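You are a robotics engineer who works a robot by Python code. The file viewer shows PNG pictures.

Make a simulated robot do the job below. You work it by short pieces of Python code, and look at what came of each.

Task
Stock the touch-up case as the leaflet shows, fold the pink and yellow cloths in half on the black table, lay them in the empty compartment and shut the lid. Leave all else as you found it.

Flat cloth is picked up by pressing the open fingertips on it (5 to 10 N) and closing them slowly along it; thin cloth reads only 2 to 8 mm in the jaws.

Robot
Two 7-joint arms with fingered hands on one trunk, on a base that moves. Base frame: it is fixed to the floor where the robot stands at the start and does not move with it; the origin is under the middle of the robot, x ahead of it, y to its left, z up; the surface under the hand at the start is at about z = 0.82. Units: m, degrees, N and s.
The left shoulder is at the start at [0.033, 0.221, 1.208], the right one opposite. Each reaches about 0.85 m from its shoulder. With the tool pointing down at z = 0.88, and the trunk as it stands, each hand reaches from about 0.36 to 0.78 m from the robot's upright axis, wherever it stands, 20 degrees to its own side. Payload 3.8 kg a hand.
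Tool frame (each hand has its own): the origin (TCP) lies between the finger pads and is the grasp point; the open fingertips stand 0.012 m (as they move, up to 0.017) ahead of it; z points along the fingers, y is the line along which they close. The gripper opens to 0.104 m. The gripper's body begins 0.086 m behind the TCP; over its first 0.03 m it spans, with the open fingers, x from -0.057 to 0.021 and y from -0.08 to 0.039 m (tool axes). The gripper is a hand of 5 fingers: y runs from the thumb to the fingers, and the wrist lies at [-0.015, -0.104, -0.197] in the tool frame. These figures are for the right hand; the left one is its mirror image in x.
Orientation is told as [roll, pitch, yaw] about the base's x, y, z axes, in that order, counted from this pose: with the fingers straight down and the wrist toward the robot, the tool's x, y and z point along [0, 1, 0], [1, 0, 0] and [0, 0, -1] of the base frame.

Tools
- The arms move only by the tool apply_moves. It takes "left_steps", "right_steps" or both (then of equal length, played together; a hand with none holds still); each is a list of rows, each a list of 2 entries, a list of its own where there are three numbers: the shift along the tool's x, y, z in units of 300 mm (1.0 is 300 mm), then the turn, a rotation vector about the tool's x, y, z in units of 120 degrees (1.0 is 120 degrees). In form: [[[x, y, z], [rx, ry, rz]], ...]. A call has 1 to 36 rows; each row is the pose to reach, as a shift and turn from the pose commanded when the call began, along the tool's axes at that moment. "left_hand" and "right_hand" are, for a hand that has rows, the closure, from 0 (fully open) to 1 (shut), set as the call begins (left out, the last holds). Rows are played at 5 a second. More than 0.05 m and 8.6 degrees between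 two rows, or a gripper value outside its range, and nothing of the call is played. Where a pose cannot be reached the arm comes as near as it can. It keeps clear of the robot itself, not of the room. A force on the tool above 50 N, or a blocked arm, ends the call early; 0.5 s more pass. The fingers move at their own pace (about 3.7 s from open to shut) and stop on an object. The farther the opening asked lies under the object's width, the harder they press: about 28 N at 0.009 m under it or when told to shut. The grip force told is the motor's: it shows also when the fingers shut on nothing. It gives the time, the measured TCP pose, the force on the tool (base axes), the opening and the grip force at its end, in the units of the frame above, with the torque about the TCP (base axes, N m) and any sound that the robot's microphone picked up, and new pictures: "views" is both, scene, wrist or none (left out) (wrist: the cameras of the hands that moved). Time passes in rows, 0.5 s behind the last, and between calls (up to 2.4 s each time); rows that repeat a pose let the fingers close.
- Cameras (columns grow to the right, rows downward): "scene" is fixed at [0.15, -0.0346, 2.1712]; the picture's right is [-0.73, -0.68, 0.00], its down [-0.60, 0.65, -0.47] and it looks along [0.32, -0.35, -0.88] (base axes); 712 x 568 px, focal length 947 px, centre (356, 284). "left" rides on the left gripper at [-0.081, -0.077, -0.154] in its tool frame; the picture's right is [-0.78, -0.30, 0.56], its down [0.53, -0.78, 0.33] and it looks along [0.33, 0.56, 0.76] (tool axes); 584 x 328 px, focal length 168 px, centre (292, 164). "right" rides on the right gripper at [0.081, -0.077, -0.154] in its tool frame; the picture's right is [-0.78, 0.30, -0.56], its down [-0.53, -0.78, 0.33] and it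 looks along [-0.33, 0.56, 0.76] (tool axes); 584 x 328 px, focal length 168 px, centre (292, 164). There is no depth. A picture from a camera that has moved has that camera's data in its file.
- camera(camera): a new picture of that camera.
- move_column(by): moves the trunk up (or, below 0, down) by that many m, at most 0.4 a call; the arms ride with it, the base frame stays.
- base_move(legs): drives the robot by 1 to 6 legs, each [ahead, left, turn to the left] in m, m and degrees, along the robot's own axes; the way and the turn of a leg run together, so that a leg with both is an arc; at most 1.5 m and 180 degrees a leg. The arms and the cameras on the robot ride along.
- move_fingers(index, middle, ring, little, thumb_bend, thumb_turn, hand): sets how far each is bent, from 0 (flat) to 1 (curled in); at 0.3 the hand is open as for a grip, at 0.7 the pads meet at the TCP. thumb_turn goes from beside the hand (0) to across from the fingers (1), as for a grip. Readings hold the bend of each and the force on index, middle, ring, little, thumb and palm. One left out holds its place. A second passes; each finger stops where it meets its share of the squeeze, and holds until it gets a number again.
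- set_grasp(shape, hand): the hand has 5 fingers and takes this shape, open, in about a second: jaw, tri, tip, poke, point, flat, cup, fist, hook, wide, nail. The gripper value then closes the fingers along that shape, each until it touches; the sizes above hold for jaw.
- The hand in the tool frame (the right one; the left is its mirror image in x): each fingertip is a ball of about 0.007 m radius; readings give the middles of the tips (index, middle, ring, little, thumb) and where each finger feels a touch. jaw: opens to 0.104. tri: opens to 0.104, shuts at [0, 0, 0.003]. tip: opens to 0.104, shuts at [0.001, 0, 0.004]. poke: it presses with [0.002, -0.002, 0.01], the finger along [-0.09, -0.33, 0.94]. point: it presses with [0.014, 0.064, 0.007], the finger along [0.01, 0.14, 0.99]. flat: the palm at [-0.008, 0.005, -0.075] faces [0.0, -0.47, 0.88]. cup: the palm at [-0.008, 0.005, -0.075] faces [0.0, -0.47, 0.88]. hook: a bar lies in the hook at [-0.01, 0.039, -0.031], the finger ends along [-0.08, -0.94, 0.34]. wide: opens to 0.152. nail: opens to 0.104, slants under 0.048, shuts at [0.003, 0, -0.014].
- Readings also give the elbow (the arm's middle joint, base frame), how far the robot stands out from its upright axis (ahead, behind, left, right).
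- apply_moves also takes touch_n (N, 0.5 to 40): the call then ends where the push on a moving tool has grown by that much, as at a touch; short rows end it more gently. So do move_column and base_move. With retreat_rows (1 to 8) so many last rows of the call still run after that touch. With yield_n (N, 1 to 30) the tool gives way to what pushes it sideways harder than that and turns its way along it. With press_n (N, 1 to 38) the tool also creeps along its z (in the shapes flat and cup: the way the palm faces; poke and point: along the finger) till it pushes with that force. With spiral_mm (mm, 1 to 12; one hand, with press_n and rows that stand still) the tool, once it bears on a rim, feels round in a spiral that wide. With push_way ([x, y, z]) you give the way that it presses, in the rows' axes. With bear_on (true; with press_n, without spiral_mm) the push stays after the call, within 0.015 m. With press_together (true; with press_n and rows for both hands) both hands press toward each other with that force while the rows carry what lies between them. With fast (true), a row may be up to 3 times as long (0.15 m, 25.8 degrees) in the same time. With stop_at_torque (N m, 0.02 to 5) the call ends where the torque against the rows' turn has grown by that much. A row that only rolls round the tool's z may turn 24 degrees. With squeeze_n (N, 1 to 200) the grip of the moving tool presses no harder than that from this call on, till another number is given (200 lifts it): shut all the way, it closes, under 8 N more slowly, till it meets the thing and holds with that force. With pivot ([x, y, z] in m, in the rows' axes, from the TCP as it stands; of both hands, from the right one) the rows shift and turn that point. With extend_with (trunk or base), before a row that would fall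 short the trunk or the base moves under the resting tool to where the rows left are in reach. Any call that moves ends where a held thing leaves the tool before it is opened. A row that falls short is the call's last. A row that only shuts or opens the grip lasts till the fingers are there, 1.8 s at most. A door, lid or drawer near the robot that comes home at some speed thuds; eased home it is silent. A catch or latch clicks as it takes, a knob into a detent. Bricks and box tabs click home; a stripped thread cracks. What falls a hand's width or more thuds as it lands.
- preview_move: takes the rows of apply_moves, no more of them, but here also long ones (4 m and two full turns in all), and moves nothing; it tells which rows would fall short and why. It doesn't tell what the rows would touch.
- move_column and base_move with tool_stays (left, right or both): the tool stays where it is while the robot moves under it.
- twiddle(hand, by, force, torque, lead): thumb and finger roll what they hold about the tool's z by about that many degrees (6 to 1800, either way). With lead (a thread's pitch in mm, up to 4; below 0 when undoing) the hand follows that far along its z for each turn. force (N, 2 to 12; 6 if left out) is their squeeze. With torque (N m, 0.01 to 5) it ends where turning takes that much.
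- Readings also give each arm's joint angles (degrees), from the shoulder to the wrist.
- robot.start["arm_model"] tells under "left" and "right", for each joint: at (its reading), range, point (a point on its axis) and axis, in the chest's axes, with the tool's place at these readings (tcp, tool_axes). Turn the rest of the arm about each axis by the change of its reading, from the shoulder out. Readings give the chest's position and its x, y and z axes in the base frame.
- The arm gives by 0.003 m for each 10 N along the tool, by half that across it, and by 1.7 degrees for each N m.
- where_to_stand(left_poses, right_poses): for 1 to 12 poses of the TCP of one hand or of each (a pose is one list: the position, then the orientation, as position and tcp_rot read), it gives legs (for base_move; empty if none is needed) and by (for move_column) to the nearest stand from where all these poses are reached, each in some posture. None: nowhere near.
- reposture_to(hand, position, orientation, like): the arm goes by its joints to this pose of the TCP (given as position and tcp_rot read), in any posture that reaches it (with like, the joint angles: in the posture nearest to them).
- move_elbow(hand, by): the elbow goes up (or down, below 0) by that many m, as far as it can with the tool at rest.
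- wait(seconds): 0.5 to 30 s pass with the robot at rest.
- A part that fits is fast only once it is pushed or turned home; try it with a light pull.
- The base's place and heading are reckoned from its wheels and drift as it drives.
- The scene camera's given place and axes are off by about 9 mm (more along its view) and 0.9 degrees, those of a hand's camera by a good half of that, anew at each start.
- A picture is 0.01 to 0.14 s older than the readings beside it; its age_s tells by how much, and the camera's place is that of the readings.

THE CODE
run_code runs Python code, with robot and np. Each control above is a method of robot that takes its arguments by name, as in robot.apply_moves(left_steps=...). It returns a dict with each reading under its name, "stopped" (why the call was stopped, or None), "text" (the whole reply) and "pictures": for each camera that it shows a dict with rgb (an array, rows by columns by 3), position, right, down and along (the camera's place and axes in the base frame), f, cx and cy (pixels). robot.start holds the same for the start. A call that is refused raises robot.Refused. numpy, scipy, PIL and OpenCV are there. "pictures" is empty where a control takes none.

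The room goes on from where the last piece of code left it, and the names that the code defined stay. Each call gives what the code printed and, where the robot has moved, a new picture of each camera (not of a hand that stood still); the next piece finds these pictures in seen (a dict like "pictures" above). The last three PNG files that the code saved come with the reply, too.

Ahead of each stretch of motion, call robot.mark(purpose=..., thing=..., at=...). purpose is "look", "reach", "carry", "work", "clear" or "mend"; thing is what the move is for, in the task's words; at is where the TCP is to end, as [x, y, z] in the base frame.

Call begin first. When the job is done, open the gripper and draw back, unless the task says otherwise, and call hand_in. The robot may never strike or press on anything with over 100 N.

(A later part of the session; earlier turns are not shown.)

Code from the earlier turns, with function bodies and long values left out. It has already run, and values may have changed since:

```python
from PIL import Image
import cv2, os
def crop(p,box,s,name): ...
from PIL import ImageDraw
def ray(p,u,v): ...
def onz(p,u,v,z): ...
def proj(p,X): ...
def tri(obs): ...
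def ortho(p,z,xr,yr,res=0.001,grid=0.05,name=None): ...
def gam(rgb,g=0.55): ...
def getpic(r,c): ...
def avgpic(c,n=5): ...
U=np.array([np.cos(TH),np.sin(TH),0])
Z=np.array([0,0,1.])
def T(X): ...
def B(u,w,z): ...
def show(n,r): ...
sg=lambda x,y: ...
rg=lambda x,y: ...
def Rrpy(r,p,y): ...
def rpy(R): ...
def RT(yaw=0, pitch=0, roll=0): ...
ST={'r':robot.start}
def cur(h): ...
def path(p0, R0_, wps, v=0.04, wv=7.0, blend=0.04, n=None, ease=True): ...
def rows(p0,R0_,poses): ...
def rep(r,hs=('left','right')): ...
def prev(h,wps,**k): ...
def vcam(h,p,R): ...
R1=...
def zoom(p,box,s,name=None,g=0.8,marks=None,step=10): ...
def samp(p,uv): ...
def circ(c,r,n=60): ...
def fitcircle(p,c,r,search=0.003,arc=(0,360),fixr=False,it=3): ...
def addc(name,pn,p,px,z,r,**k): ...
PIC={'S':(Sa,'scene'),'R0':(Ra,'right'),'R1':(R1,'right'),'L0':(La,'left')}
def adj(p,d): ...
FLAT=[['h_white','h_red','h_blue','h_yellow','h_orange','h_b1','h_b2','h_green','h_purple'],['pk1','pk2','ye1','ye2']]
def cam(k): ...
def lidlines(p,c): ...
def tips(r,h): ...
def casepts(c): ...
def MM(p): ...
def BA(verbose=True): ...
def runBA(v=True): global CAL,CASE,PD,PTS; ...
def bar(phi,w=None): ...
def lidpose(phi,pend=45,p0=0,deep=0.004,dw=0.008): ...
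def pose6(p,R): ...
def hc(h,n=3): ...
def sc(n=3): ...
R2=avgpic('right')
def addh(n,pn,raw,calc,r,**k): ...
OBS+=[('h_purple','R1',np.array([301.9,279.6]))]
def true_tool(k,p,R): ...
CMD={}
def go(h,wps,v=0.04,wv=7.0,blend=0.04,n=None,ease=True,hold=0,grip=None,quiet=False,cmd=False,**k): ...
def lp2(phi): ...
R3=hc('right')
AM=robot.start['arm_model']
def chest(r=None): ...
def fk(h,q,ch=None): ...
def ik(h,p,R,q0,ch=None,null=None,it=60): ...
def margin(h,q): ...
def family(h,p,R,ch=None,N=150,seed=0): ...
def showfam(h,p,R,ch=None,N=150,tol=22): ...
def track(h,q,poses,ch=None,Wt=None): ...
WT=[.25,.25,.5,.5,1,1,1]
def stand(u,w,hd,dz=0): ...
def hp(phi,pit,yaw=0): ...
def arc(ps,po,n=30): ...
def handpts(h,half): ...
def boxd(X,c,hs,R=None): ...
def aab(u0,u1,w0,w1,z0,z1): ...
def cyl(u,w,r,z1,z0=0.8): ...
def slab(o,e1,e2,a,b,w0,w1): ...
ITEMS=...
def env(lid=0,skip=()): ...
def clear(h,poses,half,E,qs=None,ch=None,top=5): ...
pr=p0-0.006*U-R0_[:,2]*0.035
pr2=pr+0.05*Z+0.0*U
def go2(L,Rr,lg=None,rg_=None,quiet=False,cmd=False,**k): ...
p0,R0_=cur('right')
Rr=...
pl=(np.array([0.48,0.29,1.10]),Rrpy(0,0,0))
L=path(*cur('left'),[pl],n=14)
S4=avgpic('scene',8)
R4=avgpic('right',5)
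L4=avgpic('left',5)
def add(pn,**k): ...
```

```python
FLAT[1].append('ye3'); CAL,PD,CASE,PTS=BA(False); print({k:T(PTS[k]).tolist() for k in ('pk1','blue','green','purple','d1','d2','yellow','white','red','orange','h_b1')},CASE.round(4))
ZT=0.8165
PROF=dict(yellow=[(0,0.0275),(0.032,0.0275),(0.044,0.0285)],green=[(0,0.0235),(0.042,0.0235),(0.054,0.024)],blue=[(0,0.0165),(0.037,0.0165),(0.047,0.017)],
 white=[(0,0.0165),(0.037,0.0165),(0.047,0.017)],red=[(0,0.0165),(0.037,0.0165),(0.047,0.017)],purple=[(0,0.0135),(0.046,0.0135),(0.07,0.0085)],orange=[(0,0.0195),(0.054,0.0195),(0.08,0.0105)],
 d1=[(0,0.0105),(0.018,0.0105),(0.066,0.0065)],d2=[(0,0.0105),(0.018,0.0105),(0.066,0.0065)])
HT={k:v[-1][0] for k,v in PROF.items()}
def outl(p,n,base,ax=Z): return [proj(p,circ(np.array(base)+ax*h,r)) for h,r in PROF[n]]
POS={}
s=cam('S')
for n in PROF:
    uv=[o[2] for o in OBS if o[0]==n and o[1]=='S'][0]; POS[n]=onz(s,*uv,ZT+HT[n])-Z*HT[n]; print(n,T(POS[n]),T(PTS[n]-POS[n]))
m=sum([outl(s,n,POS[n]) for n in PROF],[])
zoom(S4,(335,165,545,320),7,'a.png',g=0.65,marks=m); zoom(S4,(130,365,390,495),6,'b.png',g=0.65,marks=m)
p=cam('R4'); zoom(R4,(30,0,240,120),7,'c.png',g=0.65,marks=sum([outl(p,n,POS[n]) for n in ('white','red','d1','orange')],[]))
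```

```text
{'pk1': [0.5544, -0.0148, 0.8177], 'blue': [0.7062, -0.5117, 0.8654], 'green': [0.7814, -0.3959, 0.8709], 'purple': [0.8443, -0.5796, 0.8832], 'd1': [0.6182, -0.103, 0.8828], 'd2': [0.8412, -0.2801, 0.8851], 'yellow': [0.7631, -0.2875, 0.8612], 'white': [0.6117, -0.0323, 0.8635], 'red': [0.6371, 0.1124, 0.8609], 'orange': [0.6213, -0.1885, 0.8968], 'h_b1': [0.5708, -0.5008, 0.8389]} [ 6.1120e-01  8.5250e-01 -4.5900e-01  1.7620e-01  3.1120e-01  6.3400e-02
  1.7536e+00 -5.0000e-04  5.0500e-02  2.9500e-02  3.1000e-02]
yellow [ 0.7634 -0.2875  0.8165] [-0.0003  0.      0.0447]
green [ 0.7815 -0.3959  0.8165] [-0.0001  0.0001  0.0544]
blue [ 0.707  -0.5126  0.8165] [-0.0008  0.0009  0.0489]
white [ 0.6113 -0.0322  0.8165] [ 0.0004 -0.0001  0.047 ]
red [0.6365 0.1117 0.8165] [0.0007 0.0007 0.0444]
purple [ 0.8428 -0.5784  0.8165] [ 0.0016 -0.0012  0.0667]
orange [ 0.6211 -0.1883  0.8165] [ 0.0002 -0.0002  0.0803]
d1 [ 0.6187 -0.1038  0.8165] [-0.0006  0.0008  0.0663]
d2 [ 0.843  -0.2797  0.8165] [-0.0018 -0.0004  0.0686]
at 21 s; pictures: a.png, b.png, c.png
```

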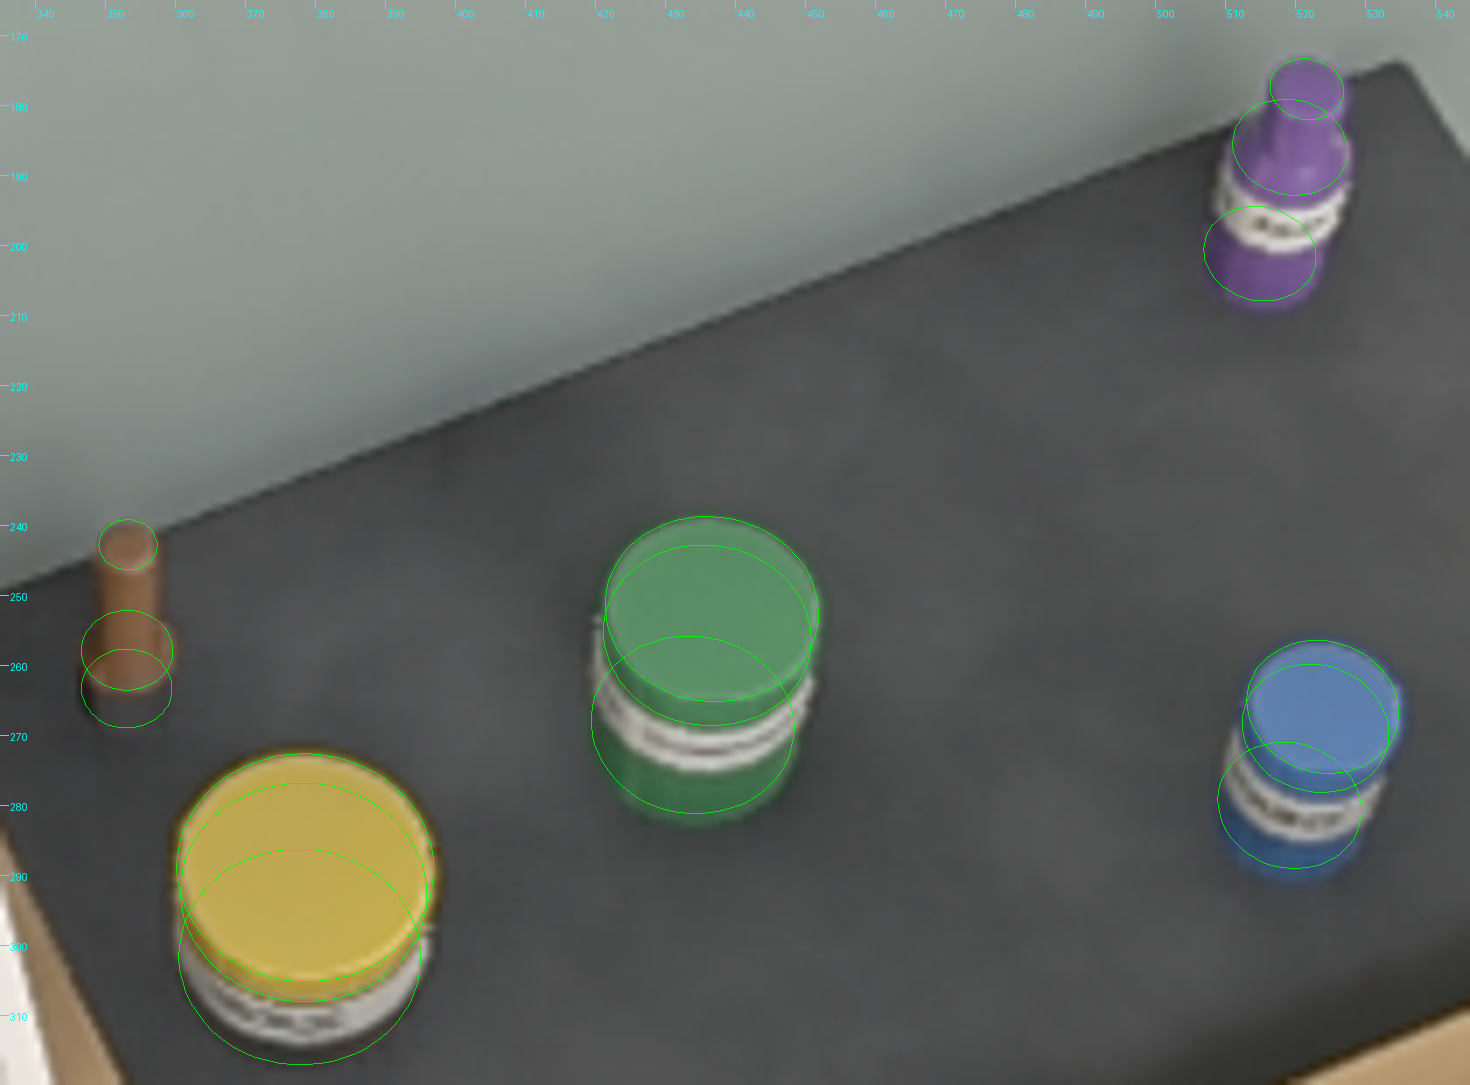

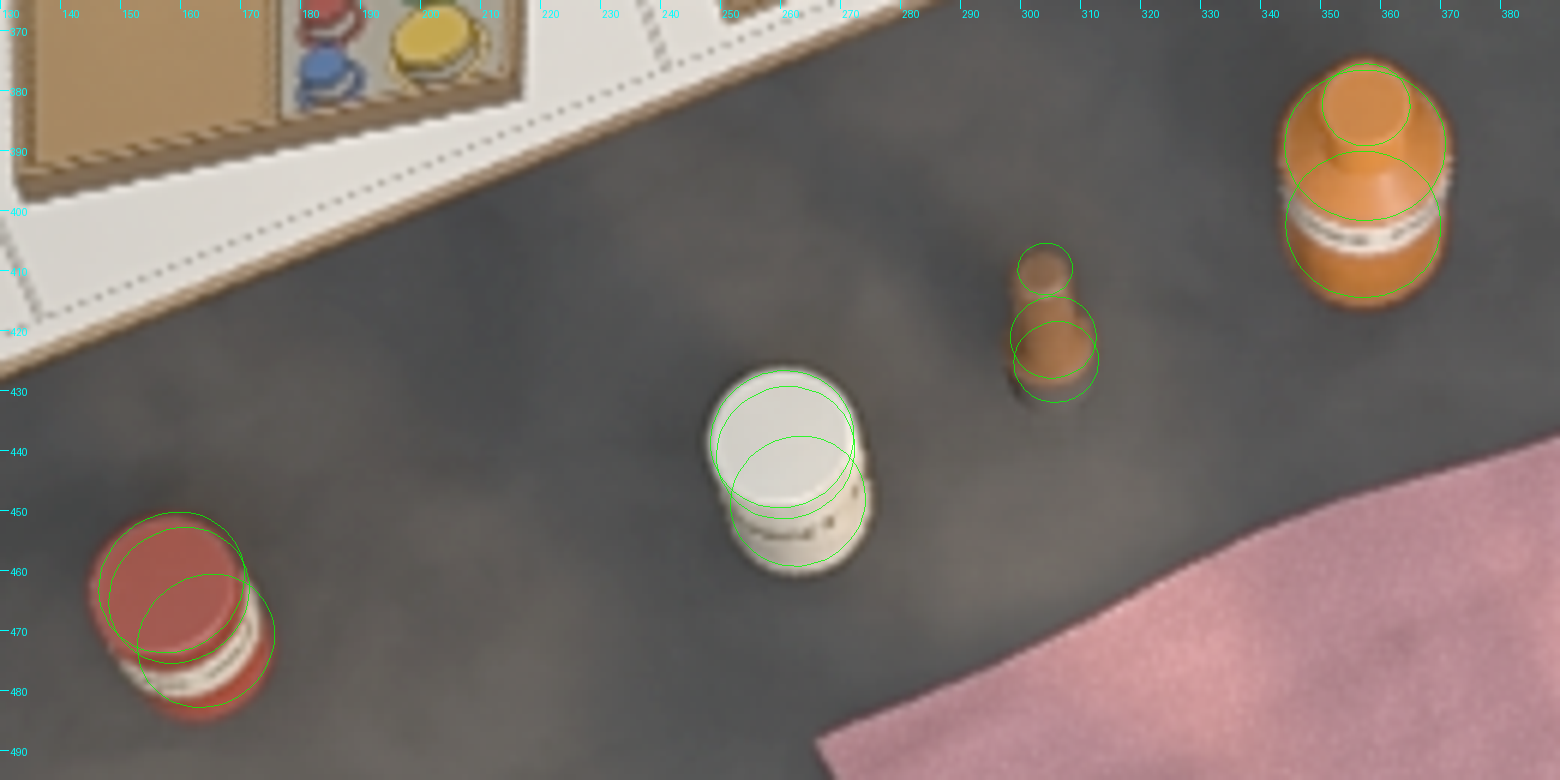

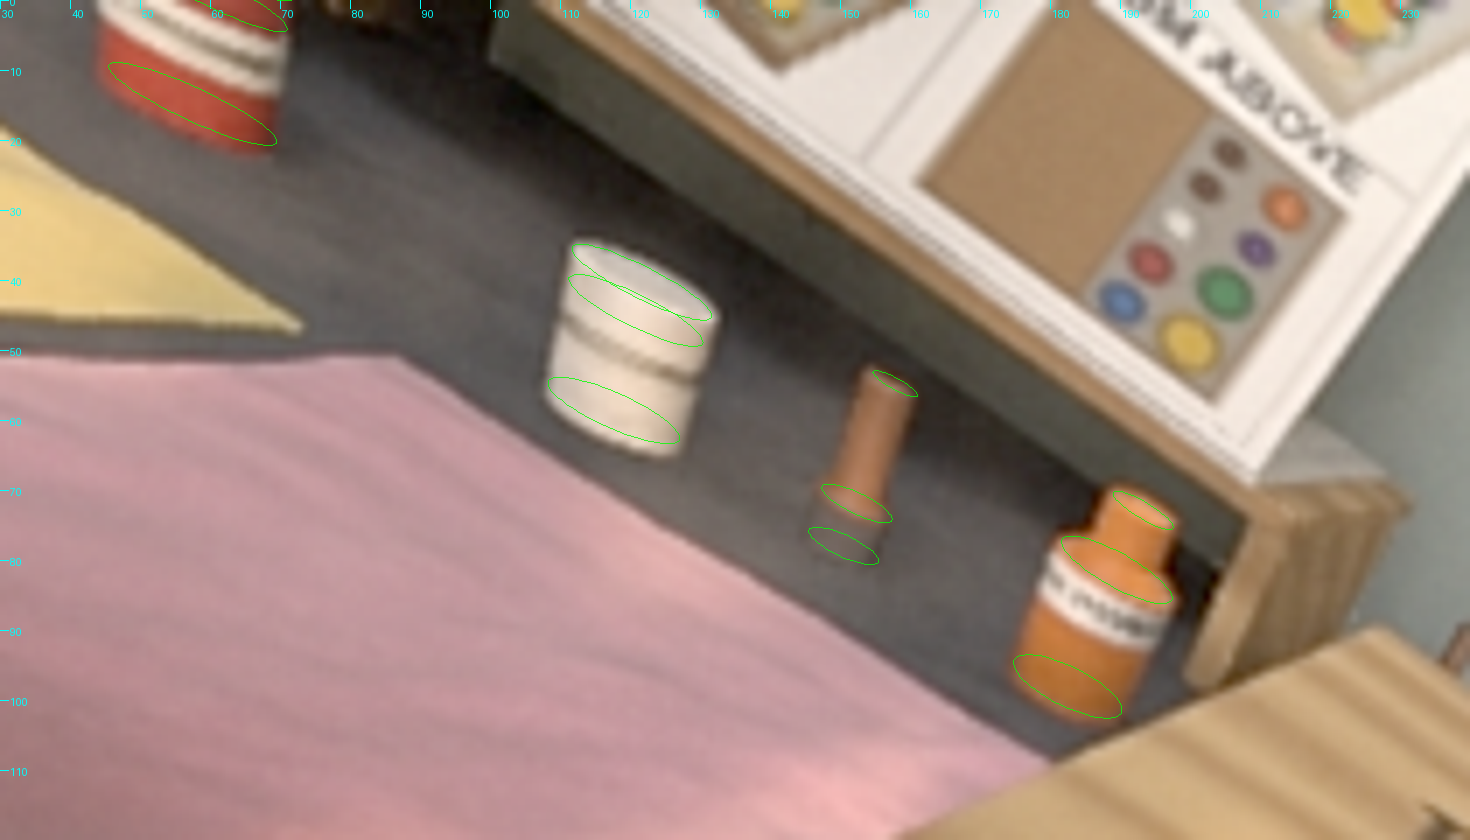

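```python
def hline(obs):
    A=[];b=[]
    for p,u,v in obs:
        d=T(ray(p,u,v)*1000)/1000;o=T(p['position']); n=np.array([d[2],-d[0]]);n/=np.linalg.norm(n); A.append(n);b.append(n@o[[0,2]])
    x=np.linalg.lstsq(np.array(A),np.array(b),rcond=None)[0]; return x.round(4),(np.array(A)@x-b).round(4)
print('band',hline([(cam('S'),380,105+122/5.5),(cam('S'),380+357/5.5,105),(cam('R1'),130,160+122/7),(cam('R1'),130+545/7,160),(cam('R2'),200+502/6,120),(cam('R2'),200+675/6,120+150/6),(cam('R0'),240+640/5,100),(cam('R0'),240+725/5,128)]))
print('table back',[T(onz(cam('S'),335+x/7,165+y/7,0.814)) for x,y in((0,590),(800,287),(1402,60))],[T(onz(cam('R1'),130+x/7,160+y/7,0.814)) for x,y in((0,440),(940,107))])
ZT=0.814
PROF=dict(yellow=[(0,0.028),(0.034,0.028),(0.047,0.0285)],green=[(0,0.024),(0.044,0.024),(0.057,0.024)],blue=[(0,0.017),(0.039,0.017),(0.05,0.0173)],
 white=[(0,0.017),(0.039,0.017),(0.05,0.0173)],red=[(0,0.017),(0.039,0.017),(0.05,0.0173)],purple=[(0,0.014),(0.046,0.014),(0.073,0.0088)],orange=[(0,0.02),(0.055,0.02),(0.083,0.011)],
 d1=[(0,0.011),(0.019,0.011),(0.069,0.0068)],d2=[(0,0.011),(0.019,0.011),(0.069,0.0068)])
HT={k:v[-1][0] for k,v in PROF.items()}
for n in POS: POS[n][2]=ZT
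POS['red']+=B(0,0.0012,0);POS['purple']+=B(-0.0005,-0.0005,0)
def upd():
    for n in POS: ITEMS[n]=(*T(POS[n])[:2],PROF[n][0][1],POS[n][2]+HT[n])
upd()
chF=stand(0.07,-0.17,0)
GH=dict(yellow=0.033,green=0.040,blue=0.035,purple=0.036,d2=0.052); HALF=dict(yellow=0.038,green=0.034,blue=0.028,purple=0.023,d2=0.016)
gone=[]
for n in ('yellow','green','blue','d2','purple'):
    gone.append(n); E=env(0,gone); res=[]
    for yaw in range(-90,41,10):
        for pit in range(0,31,5):
            for ro in range(0,46,5):
                R=RT(yaw,pit,ro); p=POS[n]+Z*GH[n]; wr=p+R@np.array([-0.015,-0.104,-0.197]); d=np.linalg.norm(wr-fk('right',AM['right']['at'],chF)[2][1])
                if d>0.60: continue
                c=clear('right',[(p,R)],HALF[n],{k:v for k,v in E.items() if k!='table'},top=2)
                if c[0][1][0]>=0.009: res.append((round(np.degrees(np.arccos(-R[2,2]))),yaw,pit,ro,round(d,2),c))
    res.sort(key=lambda a:(a[0],-a[5][0][1][0])); print(n); [print('  ',a) for a in res[:7]]; [print('  p0',a) for a in [a for a in res if a[2]==0][:3]]
```

```text
band (array([0.887 , 1.0926]), array([ 0.0003, -0.0009, -0.0009,  0.0001,  0.0036, -0.0011,  0.0011,
       -0.0023]))
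table back [array([ 0.8804, -0.2637,  0.814 ]), array([ 0.8801, -0.4734,  0.814 ]), array([ 0.8797, -0.6384,  0.814 ])] [array([ 0.8807, -0.2344,  0.814 ]), array([ 0.8809, -0.6369,  0.814 ])]
yellow
   (5, -20, 0, 5, np.float64(0.5), [('leaflet', (0.011, 0, 48)), ('d2', (0.015, 0, 3))])
   (5, -20, 5, 0, np.float64(0.5), [('leaflet', (0.01, 0, 48)), ('d2', (0.015, 0, 3))])
   (5, -10, 0, 5, np.float64(0.5), [('d2', (0.009, 0, 3)), ('leaflet', (0.024, 0, 48))])
   (5, -10, 5, 0, np.float64(0.5), [('d2', (0.009, 0, 3)), ('leaflet', (0.026, 0, 48))])
   (7, -20, 5, 5, np.float64(0.49), [('d2', (0.016, 0, 3)), ('leaflet', (0.018, 0, 48))])
   (7, -10, 5, 5, np.float64(0.49), [('d2', (0.01, 0, 3)), ('green', (0.028, 0, 19))])
   (7, 10, 5, 5, np.float64(0.5), [('d2', (0.009, 0, 9)), ('green', (0.043, 0, 38))])
  p0 (5, -20, 0, 5, np.float64(0.5), [('leaflet', (0.011, 0, 48)), ('d2', (0.015, 0, 3))])
  p0 (5, -10, 0, 5, np.float64(0.5), [('d2', (0.009, 0, 3)), ('leaflet', (0.024, 0, 48))])
  p0 (10, -20, 0, 10, np.float64(0.5), [('green', (0.014, 0, 21)), ('d2', (0.017, 0, 3))])
green
   (0, -50, 0, 0, np.float64(0.54), [('leaflet', (0.054, 0, 48)), ('wall', (0.055, 0, 3))])
   (0, -40, 0, 0, np.float64(0.53), [('wall', (0.05, 0, 3)), ('leaflet', (0.052, 0, 48))])
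   (0, -60, 0, 0, np.float64(0.56), [('wall', (0.046, 0, 48)), ('blue', (0.059, 0, 18))])
   (0, -30, 0, 0, np.float64(0.52), [('wall', (0.045, 0, 3)), ('leaflet', (0.056, 0, 48))])
   (0, -20, 0, 0, np.float64(0.52), [('wall', (0.042, 0, 3)), ('leaflet', (0.064, 0, 48))])
   (0, -10, 0, 0, np.float64(0.52), [('wall', (0.041, 0, 3)), ('leaflet', (0.078, 0, 48))])
   (0, 0, 0, 0, np.float64(0.52), [('wall', (0.041, 0, 3)), ('blue', (0.089, 0, 27))])
  p0 (0, -50, 0, 0, np.float64(0.54), [('leaflet', (0.054, 0, 48)), ('wall', (0.055, 0, 3))])
  p0 (0, -40, 0, 0, np.float64(0.53), [('wall', (0.05, 0, 3)), ('leaflet', (0.052, 0, 48))])
  p0 (0, -60, 0, 0, np.float64(0.56), [('wall', (0.046, 0, 48)), ('blue', (0.059, 0, 18))])
blue
   (0, -40, 0, 0, np.float64(0.47), [('lid', (0.047, 0, 41)), ('cB', (0.053, 0, 27))])
   (0, 40, 0, 0, np.float64(0.53), [('lid', (0.047, 0, 27)), ('cB', (0.053, 0, 27))])
   (0, -60, 0, 0, np.float64(0.49), [('lid', (0.046, 0, 40)), ('cB', (0.063, 0, 27))])
   (0, -50, 0, 0, np.float64(0.48), [('lid', (0.046, 0, 40)), ('cB', (0.057, 0, 27))])
   (0, -70, 0, 0, np.float64(0.5), [('lid', (0.045, 0, 39)), ('cB', (0.06, 0, 18))])
   (0, -30, 0, 0, np.float64(0.47), [('lid', (0.043, 0, 27)), ('cB', (0.049, 0, 27))])
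   (0, 30, 0, 0, np.float64(0.52), [('lid', (0.043, 0, 27)), ('cB', (0.049, 0, 27))])
  p0 (0, -40, 0, 0, np.float64(0.47), [('lid', (0.047, 0, 41)), ('cB', (0.053, 0, 27))])
  p0 (0, 40, 0, 0, np.float64(0.53), [('lid', (0.047, 0, 27)), ('cB', (0.053, 0, 27))])
  p0 (0, -60, 0, 0, np.float64(0.49), [('lid', (0.046, 0, 40)), ('cB', (0.063, 0, 27))])
d2
   (40, -50, 0, 40, np.float64(0.53), [('wall', (0.011, 0, 3)), ('leaflet', (0.019, 0, 48))])
   (40, -50, 5, 40, np.float64(0.53), [('leaflet', (0.009, 0, 48)), ('wall', (0.012, 0, 3))])
   (42, -40, 15, 40, np.float64(0.52), [('wall', (0.01, 0, 3)), ('leaflet', (0.015, 0, 48))])
   (45, -60, 0, 45, np.float64(0.53), [('leaflet', (0.013, 0, 48)), ('wall', (0.015, 0, 0))])
   (45, -50, 0, 45, np.float64(0.53), [('wall', (0.012, 0, 0)), ('leaflet', (0.031, 0, 48))])
   (45, -50, 5, 45, np.float64(0.52), [('wall', (0.012, 0, 0)), ('leaflet', (0.021, 0, 48))])
   (46, -50, 10, 45, np.float64(0.52), [('wall', (0.013, 0, 0)), ('leaflet', (0.013, 0, 48))])
  p0 (40, -50, 0, 40, np.float64(0.53), [('wall', (0.011, 0, 3)), ('leaflet', (0.019, 0, 48))])
  p0 (45, -60, 0, 45, np.float64(0.53), [('leaflet', (0.013, 0, 48)), ('wall', (0.015, 0, 0))])
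  p0 (45, -50, 0, 45, np.float64(0.53), [('wall', (0.012, 0, 0)), ('leaflet', (0.031, 0, 48))])
purple
   (14, -60, 10, 10, np.float64(0.59), [('wall', (0.009, 0, 3)), ('lid', (0.109, 0, 44))])
   (15, -60, 0, 15, np.float64(0.6), [('wall', (0.009, 0, 3)), ('lid', (0.121, 0, 44))])
   (16, -70, 5, 15, np.float64(0.6), [('wall', (0.013, 0, 48)), ('lid', (0.118, 0, 44))])
   (16, -60, 5, 15, np.float64(0.59), [('wall', (0.01, 0, 3)), ('lid', (0.108, 0, 44))])
   (16, -60, 15, 5, np.float64(0.6), [('wall', (0.009, 0, 3)), ('lid', (0.108, 0, 44))])
   (18, -70, 10, 15, np.float64(0.59), [('wall', (0.017, 0, 0)), ('lid', (0.107, 0, 44))])
   (18, -60, 10, 15, np.float64(0.58), [('wall', (0.011, 0, 3)), ('lid', (0.095, 0, 44))])
  p0 (15, -60, 0, 15, np.float64(0.6), [('wall', (0.009, 0, 3)), ('lid', (0.121, 0, 44))])
  p0 (20, -70, 0, 20, np.float64(0.59), [('wall', (0.016, 0, 0)), ('lid', (0.114, 0, 44))])
  p0 (20, -60, 0, 20, np.float64(0.59), [('wall', (0.01, 0, 3)), ('lid', (0.106, 0, 44))])
at 21 s; pictures: none, as the robot has not moved
```

```python
def toolview(pic,h,x,name):
    # rectify onto the tool plane x=const
    c=dict(pic); c.update(vcam(h,np.zeros(3),np.eye(3))); c=adj(c,CAL[h])
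    ys=np.arange(-0.07,0.09,0.0002);zs=np.arange(-0.11,0.02,0.0002); Y,Zz=np.meshgrid(ys,zs)
    uv=proj(c,np.stack([np.full_like(Y,x),Y,Zz],-1)).astype(np.float32)
    im=Image.fromarray(cv2.remap(gam(pic['rgb'],0.55),uv[...,0]-.5,uv[...,1]-.5,cv2.INTER_CUBIC)); d=ImageDraw.Draw(im,'RGBA')
    for y in np.arange(-0.06,0.09,0.01): d.line([((y+0.07)/0.0002,0),((y+0.07)/0.0002,700)],fill=(0,255,255,80)); d.text(((y+0.07)/0.0002+2,2),'%.2f'%y,fill=(0,0,255,255))
    for z in np.arange(-0.10,0.02,0.01): d.line([(0,(z+0.11)/0.0002),(800,(z+0.11)/0.0002)],fill=(0,255,255,80)); d.text((2,(z+0.11)/0.0002),'%.2f'%z,fill=(0,0,255,255))
    return im
ims=[toolview(p,'right',0.006,'') for p in (R1,R2,R4,R3)]
o=Image.new('RGB',(1600,1300))
for i,im in enumerate(ims): o.paste(im,(800*(i%2),650*(i//2)))
o.save('a.png')
```

```text
at 21 s; pictures: a.png
```

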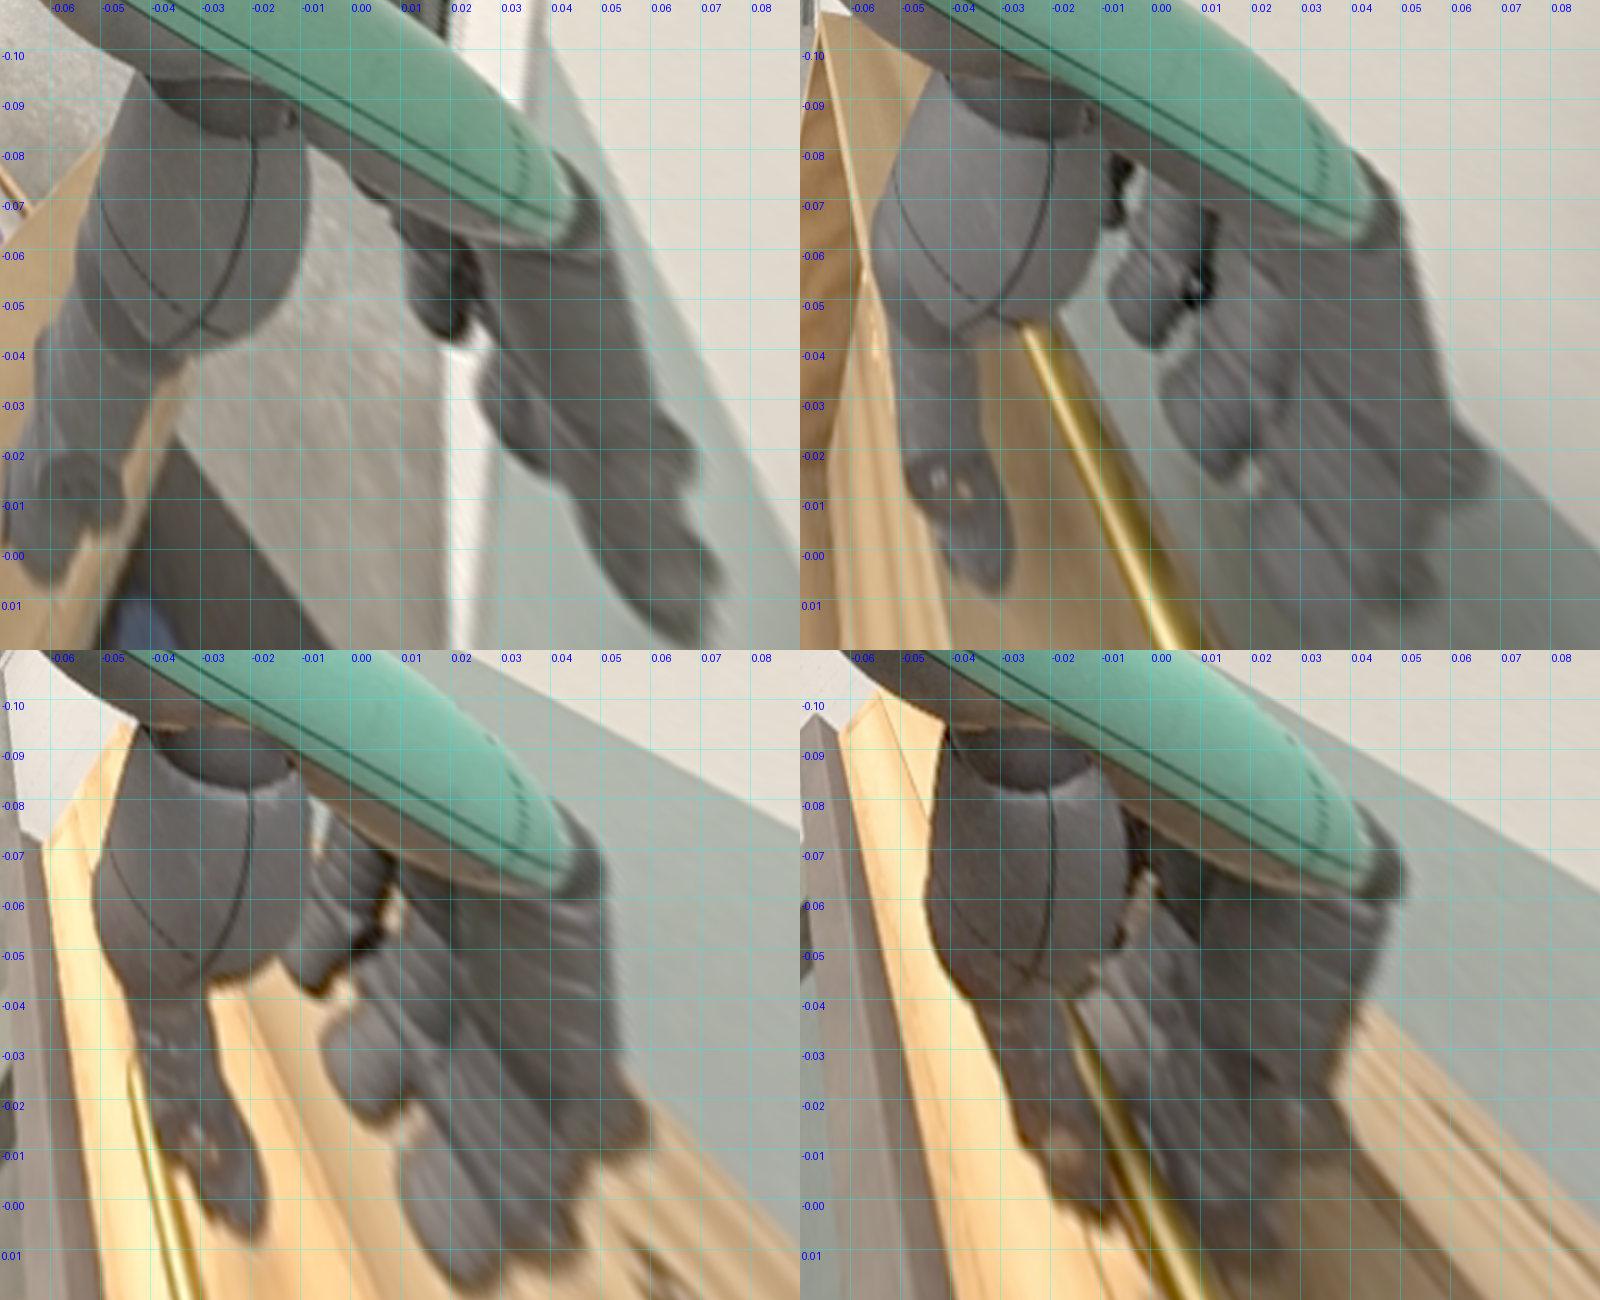

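```python
GR=dict(green=RT(-25),yellow=RT(-18,0,7),blue=RT(-25),d2=RT(-50,0,40),purple=RT(-68,0,20))
STG=dict(green=(B(0.485,-0.195,ZT+0.003),RT(10)),yellow=(B(0.485,-0.085,ZT+0.003),RT(20,0,7)),blue=(B(0.50,0.05,ZT+0.003),RT(30)),d2=(B(0.577,-0.146,ZT),RT(-50,0,40)),purple=(B(0.59,0.052,ZT),RT(10,0,20)))
tgt=(B(0.62,-0.23,1.01),RT(-25))
K=showfam('right',*tgt,N=120,tol=15)
q1=np.array(ST['r']['right_joint angles'])
def simfetch(q,verbose=False):
    p,R=tgt[0]+B(0.07,-0.17,0),tgt[1]; worst=[]
    for n in ('green','yellow','blue','d2','purple'):
        g=POS[n]+Z*GH[n]; s_,Rs=STG[n]; s_=s_+Z*GH[n]; hi=lambda x:np.array([x[0],x[1],0.985])
        ps=path(p,R,[(hi(g),GR[n]),(g,GR[n]),(hi(g),GR[n]),(hi(s_),Rs),(s_,Rs),(hi(s_),Rs)],blend=0.001,ease=False); o=track('right',q,ps,chF,WT); q=o[-1][0]; p,R=ps[-1]
        Q=np.array([a for a,e in o]); ez=min(fk('right',a,chF)[2][3][2] for a in Q)
        worst.append((n,int(min(margin('right',a).min() for a in Q)),int(np.abs(Q[:,5]).max()),round(ez,2),round(max(e for a,e in o),3)))
    return worst,q.round(0)
for q2 in K:
    if q2[5]<0 and fk('right',q2)[2][3][2]>1.1 and np.abs(q2-q1).max()<190:
        qs=[q1+(q2-q1)*t for t in np.linspace(0,1,20)]; ps=[fk('right',q)[:2] for q in qs]
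        print(q2.round(0),np.abs(q2-q1).max().round(0),clear('right',ps,0.013,env(0),qs,top=2),T(np.array([p for p,R in ps]))[[5,10,15]].round(2).tolist()); print('    ',simfetch(q2))
```

```text
[ 131.   82. -129.  111.   57.  -78.   80.] elbow [ 0.29 -0.43  1.23] margin 18.0
[ 115.   83. -112.  111.   55.  -79.   79.] elbow [ 0.29 -0.43  1.22] margin 33.0
[ 97.  84. -92. 111.  54. -81.  78.] elbow [ 0.29 -0.43  1.21] margin 33.0
[ 82.  84. -77. 111.  53. -82.  77.] elbow [ 0.29 -0.43  1.2 ] margin 33.0
[ 37.  77. -26. 111.  47. -88.  72.] elbow [ 0.29 -0.43  1.16] margin 27.0
[ 24.  60.  -4. 111.  33. -99.  59.] elbow [ 0.29 -0.39  1.08] margin 16.0
[-18. 110.  13. 111.  65. -67.  87.] elbow [ 0.29 -0.42  1.29] margin 33.0
[  32.   14.   20.  111.  -12. -107.   17.] elbow [ 0.29 -0.2   0.97] margin 8.0
[ 42.  -6.  33. 111. -33. -99.  -2.] elbow [ 0.29 -0.1   0.99] margin 16.0
[ 139.  -17.  138.  111. -100.  -19.  -38.] elbow [ 0.29 -0.04  1.39] margin 6.0
[  87.   84.  -82.  111. -127.   82. -103.] elbow [ 0.29 -0.43  1.2 ] margin 33.0
[  44.   80.  -35.  111. -131.   86. -107.] elbow [ 0.29 -0.43  1.17] margin 29.0
[  28.   71.  -13.  111. -139.   93. -113.] elbow [ 0.29 -0.42  1.12] margin 22.0
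[-15. 140.  -7. 111. -99.  41. -84.] elbow [ 0.29 -0.33  1.4 ] margin 7.0
[ -16.  113.    9.  111. -113.   64.  -92.] elbow [ 0.29 -0.41  1.31] margin 33.0
[ 50. -16.  42. 111. 137.  91. 169.] elbow [ 0.29 -0.05  1.02] margin 3.0
[ -48.   98.   50.  111. -123.   77. -100.] elbow [ 0.29 -0.43  1.23] margin 18.0
[142. -13. 141. 111.  73.  14. 146.] elbow [ 0.29 -0.06  1.41] margin 6.0
[-18. 110.  13. 111.  65. -67.  87.] 145.0 [('lid', (0.057, 0, 0)), ('handle', (0.063, 0, 24))] [[0.41, -0.46, 1.14], [0.54, -0.33, 1.22], [0.61, -0.21, 1.13]]
     ([('green', 0, 63, np.float64(1.27), np.float64(0.016)), ('yellow', 0, 58, np.float64(1.28), np.float64(0.0)), ('blue', 0, 74, np.float64(1.17), np.float64(0.094)), ('d2', 0, 90, np.float64(1.25), np.float64(0.083)), ('purple', 0, 90, np.float64(1.23), np.float64(0.082))], array([-66., 147.,  62., 105.,  58., -49., 109.]))
[ 37.  77. -26. 111.  47. -88.  72.] 152.0 [('lid', (0.012, 7, 49)), ('cF', (0.06, 5, 49))] [[0.46, -0.4, 1.1], [0.56, -0.26, 1.18], [0.61, -0.17, 1.12]]
     ([('green', 1, 108, np.float64(1.03), np.float64(0.016)), ('yellow', 3, 103, np.float64(1.0), np.float64(0.0)), ('blue', 7, 102, np.float64(1.01), np.float64(0.0)), ('d2', 4, 110, np.float64(0.99), np.float64(0.0)), ('purple', 6, 108, np.float64(1.01), np.float64(0.0))], array([ 55.,  20., -50.,  99.,  25., -84.,  72.]))
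[ 139.  -17.  138.  111. -100.  -19.  -38.] 175.0 [('lid', (-0.069, 10, 42)), ('table', (-0.036, 10, 34))] [[0.32, -0.47, 0.82], [0.42, -0.34, 0.74], [0.52, -0.23, 0.83]]
     ([('green', 0, 63, np.float64(1.27), np.float64(0.128)), ('yellow', 0, 67, np.float64(1.27), np.float64(0.178)), ('blue', 0, 57, np.float64(1.21), np.float64(0.231)), ('d2', 0, 54, np.float64(1.23), np.float64(0.208)), ('purple', 0, 50, np.float64(1.18), np.float64(0.159))], array([ 106.,  -23.,  147.,   35.,   57.,   48., -172.]))
at 21 s; pictures: none, as the robot has not moved
```

```python
for q2 in ([131,82,-129,111,57,-78,80],[115,83,-112,111,55,-79,79],[97,84,-92,111,54,-81,78],[82,84,-77,111,53,-82,77],[60,82,-52,111,50,-85,75]):
    print(q2,simfetch(np.array(q2,float)))
for tg in [(B(0.62,-0.23,1.01),RT(-25)),(B(0.55,-0.25,1.05),RT(-25,10)),(B(0.62,-0.23,1.01),RT(0,10))]:
  for g in ([97,84,-92,111,54,-81,78],[70,84,-65,111,54,-81,78],[60,110,-70,130,60,-60,80]):
    q2,e=ik('right',*tg,g); qs=[q1+(q2-q1)*t for t in np.linspace(0,1,30)]; ps=[fk('right',q)[:2] for q in qs]
    print(q2.round(0),clear('right',ps,0.013,env(0),qs,top=2),T(np.array([p for p,R in ps]))[[7,15,22]].round(2).tolist())
```

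```text
[131, 82, -129, 111, 57, -78, 80] ([('green', 1, 97, np.float64(1.12), np.float64(0.016)), ('yellow', 3, 92, np.float64(1.07), np.float64(0.0)), ('blue', 7, 96, np.float64(1.06), np.float64(0.0)), ('d2', 4, 110, np.float64(1.04), np.float64(0.0)), ('purple', 8, 106, np.float64(1.05), np.float64(0.0))], array([ 64.,  25., -60.,  99.,  32., -80.,  80.]))
[115, 83, -112, 111, 55, -79, 79] ([('green', 1, 99, np.float64(1.1), np.float64(0.016)), ('yellow', 3, 94, np.float64(1.05), np.float64(0.0)), ('blue', 7, 98, np.float64(1.04), np.float64(0.0)), ('d2', 3, 111, np.float64(1.02), np.float64(0.0)), ('purple', 7, 107, np.float64(1.03), np.float64(0.0))], array([ 60.,  23., -56.,  99.,  29., -82.,  76.]))
[97, 84, -92, 111, 54, -81, 78] ([('green', 1, 102, np.float64(1.08), np.float64(0.016)), ('yellow', 3, 97, np.float64(1.03), np.float64(0.0)), ('blue', 7, 100, np.float64(1.03), np.float64(0.0)), ('d2', 3, 111, np.float64(1.0), np.float64(0.0)), ('purple', 6, 108, np.float64(1.02), np.float64(0.0))], array([ 57.,  21., -52.,  99.,  27., -83.,  74.]))
[82, 84, -77, 111, 53, -82, 77] ([('green', 1, 103, np.float64(1.07), np.float64(0.016)), ('yellow', 3, 98, np.float64(1.02), np.float64(0.0)), ('blue', 7, 101, np.float64(1.02), np.float64(0.0)), ('d2', 3, 111, np.float64(0.99), np.float64(0.0)), ('purple', 6, 108, np.float64(1.02), np.float64(0.0))], array([ 56.,  20., -51.,  99.,  26., -84.,  73.]))
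[60, 82, -52, 111, 50, -85, 75] ([('green', 1, 106, np.float64(1.05), np.float64(0.016)), ('yellow', 3, 100, np.float64(1.01), np.float64(0.0)), ('blue', 0, 98, np.float64(1.04), np.float64(0.094)), ('d2', 0, 90, np.float64(1.25), np.float64(0.083)), ('purple', 0, 90, np.float64(1.23), np.float64(0.082))], array([-66., 147.,  62., 105.,  58., -49., 109.]))
[ 97.  84. -92. 111.  54. -81.  78.] [('lid', (0.003, 7, 49)), ('cF', (0.055, 5, 49))] [[0.5, -0.32, 1.18], [0.54, -0.09, 1.31], [0.59, -0.05, 1.2]]
[ 71.  83. -65. 111.  52. -83.  76.] [('lid', (-0.001, 8, 49)), ('cF', (0.053, 6, 49))] [[0.48, -0.36, 1.14], [0.56, -0.15, 1.26], [0.6, -0.09, 1.18]]
[ 61.  83. -54. 111.  51. -84.  76.] [('lid', (0.001, 8, 49)), ('cF', (0.053, 7, 49))] [[0.47, -0.37, 1.13], [0.56, -0.18, 1.24], [0.6, -0.11, 1.17]]
[ 99.  99. -91. 133.  46. -87.  82.] [('lid', (-0.0, 6, 49)), ('cF', (0.053, 5, 49))] [[0.48, -0.33, 1.2], [0.5, -0.12, 1.33], [0.54, -0.1, 1.23]]
[ 71. 100. -64. 133.  48. -84.  85.] [('lid', (0.001, 7, 49)), ('cF', (0.054, 6, 49))] [[0.47, -0.36, 1.18], [0.52, -0.16, 1.3], [0.55, -0.11, 1.21]]
[ 62. 100. -56. 133.  49. -83.  86.] [('lid', (0.005, 7, 49)), ('cF', (0.055, 6, 49))] [[0.46, -0.37, 1.17], [0.52, -0.18, 1.29], [0.55, -0.11, 1.2]]
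[ 95.  95. -94. 118.  49. -57.  59.] [('lid', (0.0, 6, 49)), ('cF', (0.053, 5, 49))] [[0.51, -0.34, 1.21], [0.55, -0.09, 1.35], [0.6, -0.05, 1.22]]
[ 67.  96. -67. 118.  50. -55.  61.] [('lid', (0.002, 7, 49)), ('cF', (0.054, 6, 49))] [[0.49, -0.37, 1.18], [0.57, -0.15, 1.31], [0.61, -0.07, 1.2]]
[ 61.  96. -62. 118.  50. -55.  61.] [('lid', (0.004, 7, 49)), ('cF', (0.055, 6, 49))] [[0.49, -0.38, 1.17], [0.57, -0.16, 1.3], [0.61, -0.08, 1.2]]
at 21 s; pictures: none, as the robot has not moved
```

```python
SH=B(0.05,-0.23,0); chF=stand(0.05,-0.23,0)
def jpath(qa,qb,E,half=0.013,h='right',ch=None):
    qs=[np.array(qa)+(np.array(qb)-np.array(qa))*t for t in np.linspace(0,1,30)]; ps=[fk(h,q,ch)[:2] for q in qs]
    return clear(h,ps,half,E,qs,ch,top=2),T(np.array([p for p,R in ps]))[[7,15,22]].round(2).tolist()
tgt=(B(0.63,-0.20,1.04),RT(-25))
qB,e=ik('right',*tgt,[105,82,-103,111,55,-79,79]); print(qB.round(0),T(fk('right',qB)[2][3]))
for mid in [(B(0.45,-0.42,1.06),RT(-15,15)),(B(0.52,-0.36,1.05),RT(-20,10))]:
    for g in ([-30,90,40,130,70,-70,50],[-5,95,15,130,70,-70,50]):
        qA,e=ik('right',*mid,g); print(qA.round(0),e.round(4),jpath(q1,qA,env(0)),jpath(qA,qB,env(0)))
def simfetch(q):
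    p,R=tgt[0]+SH,tgt[1]; worst=[]
    for n in ('green','yellow','blue','d2','purple'):
        g=POS[n]+Z*GH[n]; s_,Rs=STG[n]; s_=s_+Z*GH[n]; hi=lambda x:np.array([x[0],x[1],0.98])
        ps=path(p,R,[(hi(g),GR[n]),(g,GR[n]),(hi(g),GR[n]),(hi(s_),Rs),(s_,Rs),(hi(s_),Rs)],blend=0.001,ease=False); o=track('right',q,ps,chF,WT); q=o[-1][0]; p,R=ps[-1]
        Q=np.array([a for a,e in o]); ez=min(fk('right',a,chF)[2][3][2] for a in Q)
        worst.append((n,int(min(margin('right',a).min() for a in Q)),int(np.abs(Q[:,5]).max()),round(float(ez),2),round(float(max(e for a,e in o)),3)))
    return worst,q.round(0)
print(simfetch(qB))
print(robot.where_to_stand(right_poses=[pose6(POS[n]+Z*GH[n],GR[n]) for n in GR])['text'])
print('leg',[T(onz(cam('R4'),283,267,z)) for z in (0.78,0.7,0.6)],T(onz(cam('R4'),193,326,0.15)),T(onz(cam('R4'),193,326,0.0)))
```

```text
[ 108.   78. -100.  108.   57.  -84.   79.] [ 0.3079 -0.4131  1.2232]
[-31.  28.  77. 139.  49. -84.  15.] 0.0001 ([('lid', (0.057, 0, 0)), ('handle', (0.063, 0, 24))], [[0.29, -0.49, 1.01], [0.35, -0.49, 1.05], [0.4, -0.47, 1.07]]) ([('lid', (0.041, 9, 49)), ('handle', (0.059, 7, 49))], [[0.55, -0.17, 1.08], [0.55, -0.01, 1.11], [0.59, -0.04, 1.07]])
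[  -2.   20.   71.  139.   35. -101.   -4.] 0.0 ([('lid', (0.055, 5, 24)), ('handle', (0.063, 0, 24))], [[0.3, -0.46, 0.99], [0.36, -0.46, 1.02], [0.41, -0.45, 1.04]]) ([('lid', (0.013, 6, 49)), ('handle', (0.062, 4, 49))], [[0.57, -0.18, 1.17], [0.57, -0.02, 1.19], [0.6, -0.05, 1.12]])
[-29.  48.  58. 133.  39. -89.  39.] 0.0 ([('lid', (0.057, 0, 0)), ('handle', (0.063, 0, 24))], [[0.31, -0.49, 1.03], [0.4, -0.48, 1.08], [0.47, -0.43, 1.09]]) ([('leaflet', (0.082, 29, 3)), ('lid', (0.083, 8, 49))], [[0.57, -0.18, 1.05], [0.58, -0.07, 1.06], [0.61, -0.1, 1.05]])
[-18.  43.  53. 133.  34. -94.  32.] 0.0 ([('lid', (0.057, 0, 0)), ('handle', (0.063, 0, 24))], [[0.32, -0.48, 1.02], [0.4, -0.46, 1.06], [0.47, -0.42, 1.07]]) ([('lid', (0.063, 6, 49)), ('handle', (0.078, 5, 49))], [[0.58, -0.17, 1.07], [0.59, -0.06, 1.08], [0.61, -0.09, 1.06]])
([('green', 9, 84, 1.19, 0.0), ('yellow', 13, 81, 1.18, 0.0), ('blue', 17, 75, 1.18, 0.0), ('d2', 0, 103, 1.12, 0.0), ('purple', 12, 100, 1.13, 0.0)], array([ 89.,  19., -90.,  82.,  49., -64.,  93.]))
legs: [[0.075, -0.15, 0.0]]
by: -0.1
leg [array([ 0.2871, -0.5774,  0.78  ]), array([ 0.3389, -0.6344,  0.7   ]), array([ 0.4037, -0.7056,  0.6   ])] [ 0.3502 -0.6063  0.15  ] [ 0.3908 -0.6443  0.    ]
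at 21 s; pictures: scene
```

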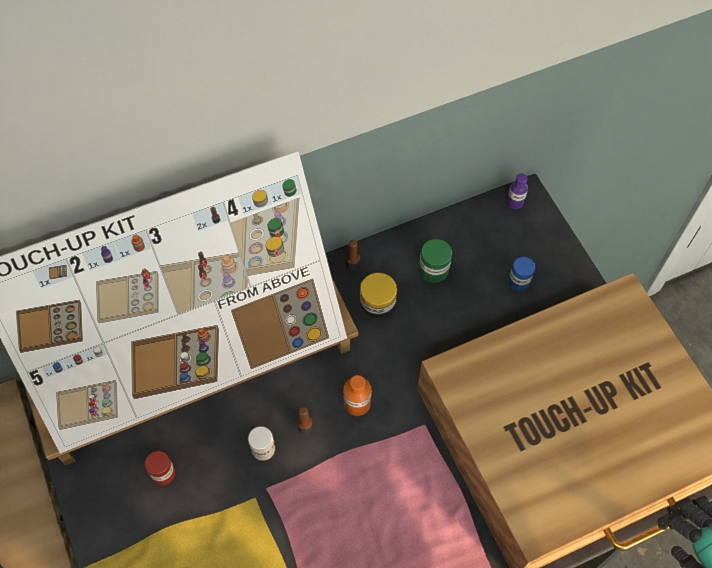

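```python
best=None
for mid in [(B(0.52,-0.36,1.05),RT(-20,10)),(B(0.57,-0.30,1.04),RT(-22,5))]:
    for g in ([-30,70,45,125,45,-80,60],[-20,85,25,125,48,-80,65],[-40,85,45,125,48,-80,65],[0,88,5,125,48,-80,65]):
        qA,e=ik('right',*mid,g)
        def plen(a,b): P_=np.array([fk('right',a+(b-a)*t)[0] for t in np.linspace(0,1,20)]); return np.linalg.norm(np.diff(P_,axis=0),axis=1).sum()
        c1,c2=jpath(q1,qA,env(0)),jpath(qA,qB,env(0)); L_=plen(q1,qA)+plen(qA,qB); cm=min(c1[0][0][1][0],c2[0][0][1][0])
        print(qA.round(0),round(L_,2),cm)
        if cm>0.045 and (best is None or L_<best[0]): best=(L_,mid,qA)
_,mid,qA=best
robot.mark(purpose='reach',thing='the green jar behind the case',at=(tgt[0]+SH).tolist())
r=robot.reposture_to(hand='right',position=mid[0].tolist(),orientation=rpy(mid[1]).tolist(),like=qA.tolist()); ST['r']=r; rep(r,('right',))
qn=np.array(r['right_joint angles']); c2=jpath(qn,qB,env(0)); print(c2)
if c2[0][0][1][0]>0.04 and not r['stopped']:
    r=robot.reposture_to(hand='right',position=tgt[0].tolist(),orientation=rpy(tgt[1]).tolist(),like=qB.tolist()); ST['r']=r; rep(r,('right',))
```

```text
[-35.  50.  61. 133.  41. -86.  42.] 0.83 0.057
[-25.  46.  56. 133.  37. -91.  37.] 0.82 0.057
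[-36.  51.  62. 133.  42. -86.  43.] 0.83 0.057
[-19.  43.  54. 133.  35. -94.  33.] 0.82 0.057
[-30.  71.  47. 124.  45. -87.  60.] 0.73 0.057
[-17.  65.  38. 124.  41. -92.  55.] 0.71 0.057
[-35.  72.  51. 124.  46. -86.  61.] 0.73 0.057
[-10.  61.  34. 124.  37. -95.  51.] 0.71 0.057
t 24.5 stopped: None
right T [ 0.5701 -0.2999  1.0397] rpy [0.1, -4.9, -45.0] F [-0.1, -0.1, 0.3] w 0.0239 g 0.0 elbow [ 0.2121 -0.4357  1.0769] q [-10.0, 60.7, 34.0, 124.0, 37.3, -94.9, 51.2] ff [0.0, 0.1, 0.0, 0.0, 0.0, 0.0]
    robot x, y, heading: [0.0027, 0.0004, -0.1]
    chest position: [-0.0064, -0.0001, 1.2103]
([('leaflet', (0.083, 29, 3)), ('lid', (0.111, 3, 49))], [[0.6, -0.19, 1.04], [0.61, -0.13, 1.05], [0.62, -0.14, 1.05]])
t 28.5 stopped: None
right T [ 0.6303 -0.2     1.04  ] rpy [0.0, 0.0, -48.0] F [0.5, 0.0, 0.5] w 0.0239 g 0.0 elbow [ 0.3077 -0.4135  1.2179] q [103.1, 78.0, -94.3, 108.0, 56.6, -85.3, 78.4] ff [0.0, 0.0, 0.0, 0.1, 0.0, 0.0]
    robot x, y, heading: [0.0027, 0.0004, -0.1]
    chest position: [-0.0061, -0.0001, 1.21]
at 29 s; pictures: scene, right
```

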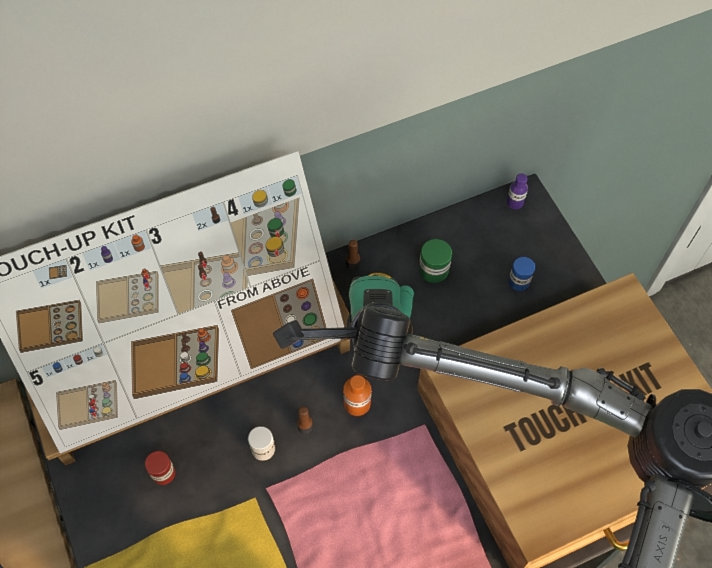

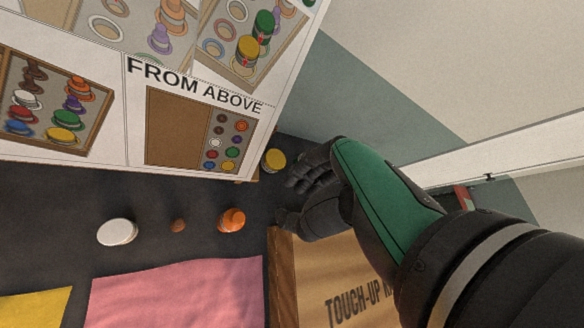

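```python
R5=avgpic('right',4); p5=cur('right')
r=robot.base_move(legs=[[float(SH[0]),float(SH[1]),0.0]]); ST['r']=r; rep(r)
print(r['pictures']['scene']['position'])
R6=avgpic('right',4);S6=avgpic('scene',4)
p=adj(R6,CAL['right']); m=sum([outl(p,n,POS[n]) for n in PROF],[])
zoom(R6,(20,90,340,270),5,'a.png',g=0.65,marks=m)
p=adj(R5,CAL['right']); m=sum([outl(p,n,POS[n]) for n in PROF],[])
zoom(R5,(20,90,340,270),5,'b.png',g=0.65,marks=m)
```

```text
t 30.7 stopped: None
left T [0.3764 0.2301 1.0994] rpy [0.0, 0.1, -0.3] F [0.0, 0.1, 0.1] w 0.1035 g 0.0 elbow [-0.0311  0.2832  1.208 ] q [88.2, 77.4, -66.9, 120.0, -107.6, 77.8, -137.6] ff [0.1, 0.1, 0.0, 0.1, 0.0, 0.1]
right T [ 0.6775 -0.4256  1.0408] rpy [-0.1, -0.1, -48.1] F [0.5, -0.3, 0.4] w 0.0239 g 0.2 elbow [ 0.3552 -0.6401  1.218 ] q [103.0, 78.0, -94.2, 108.0, 56.7, -85.3, 78.4] ff [0.0, 0.0, 0.0, 0.1, 0.0, 0.0]
    robot x, y, heading: [-0.0418, -0.2268, -0.1]
    chest position: [-0.0495, -0.2243, 1.2099]
[ 0.15   -0.0345  2.1712]
at 31 s; pictures: scene, right, left, a.png, b.png
```

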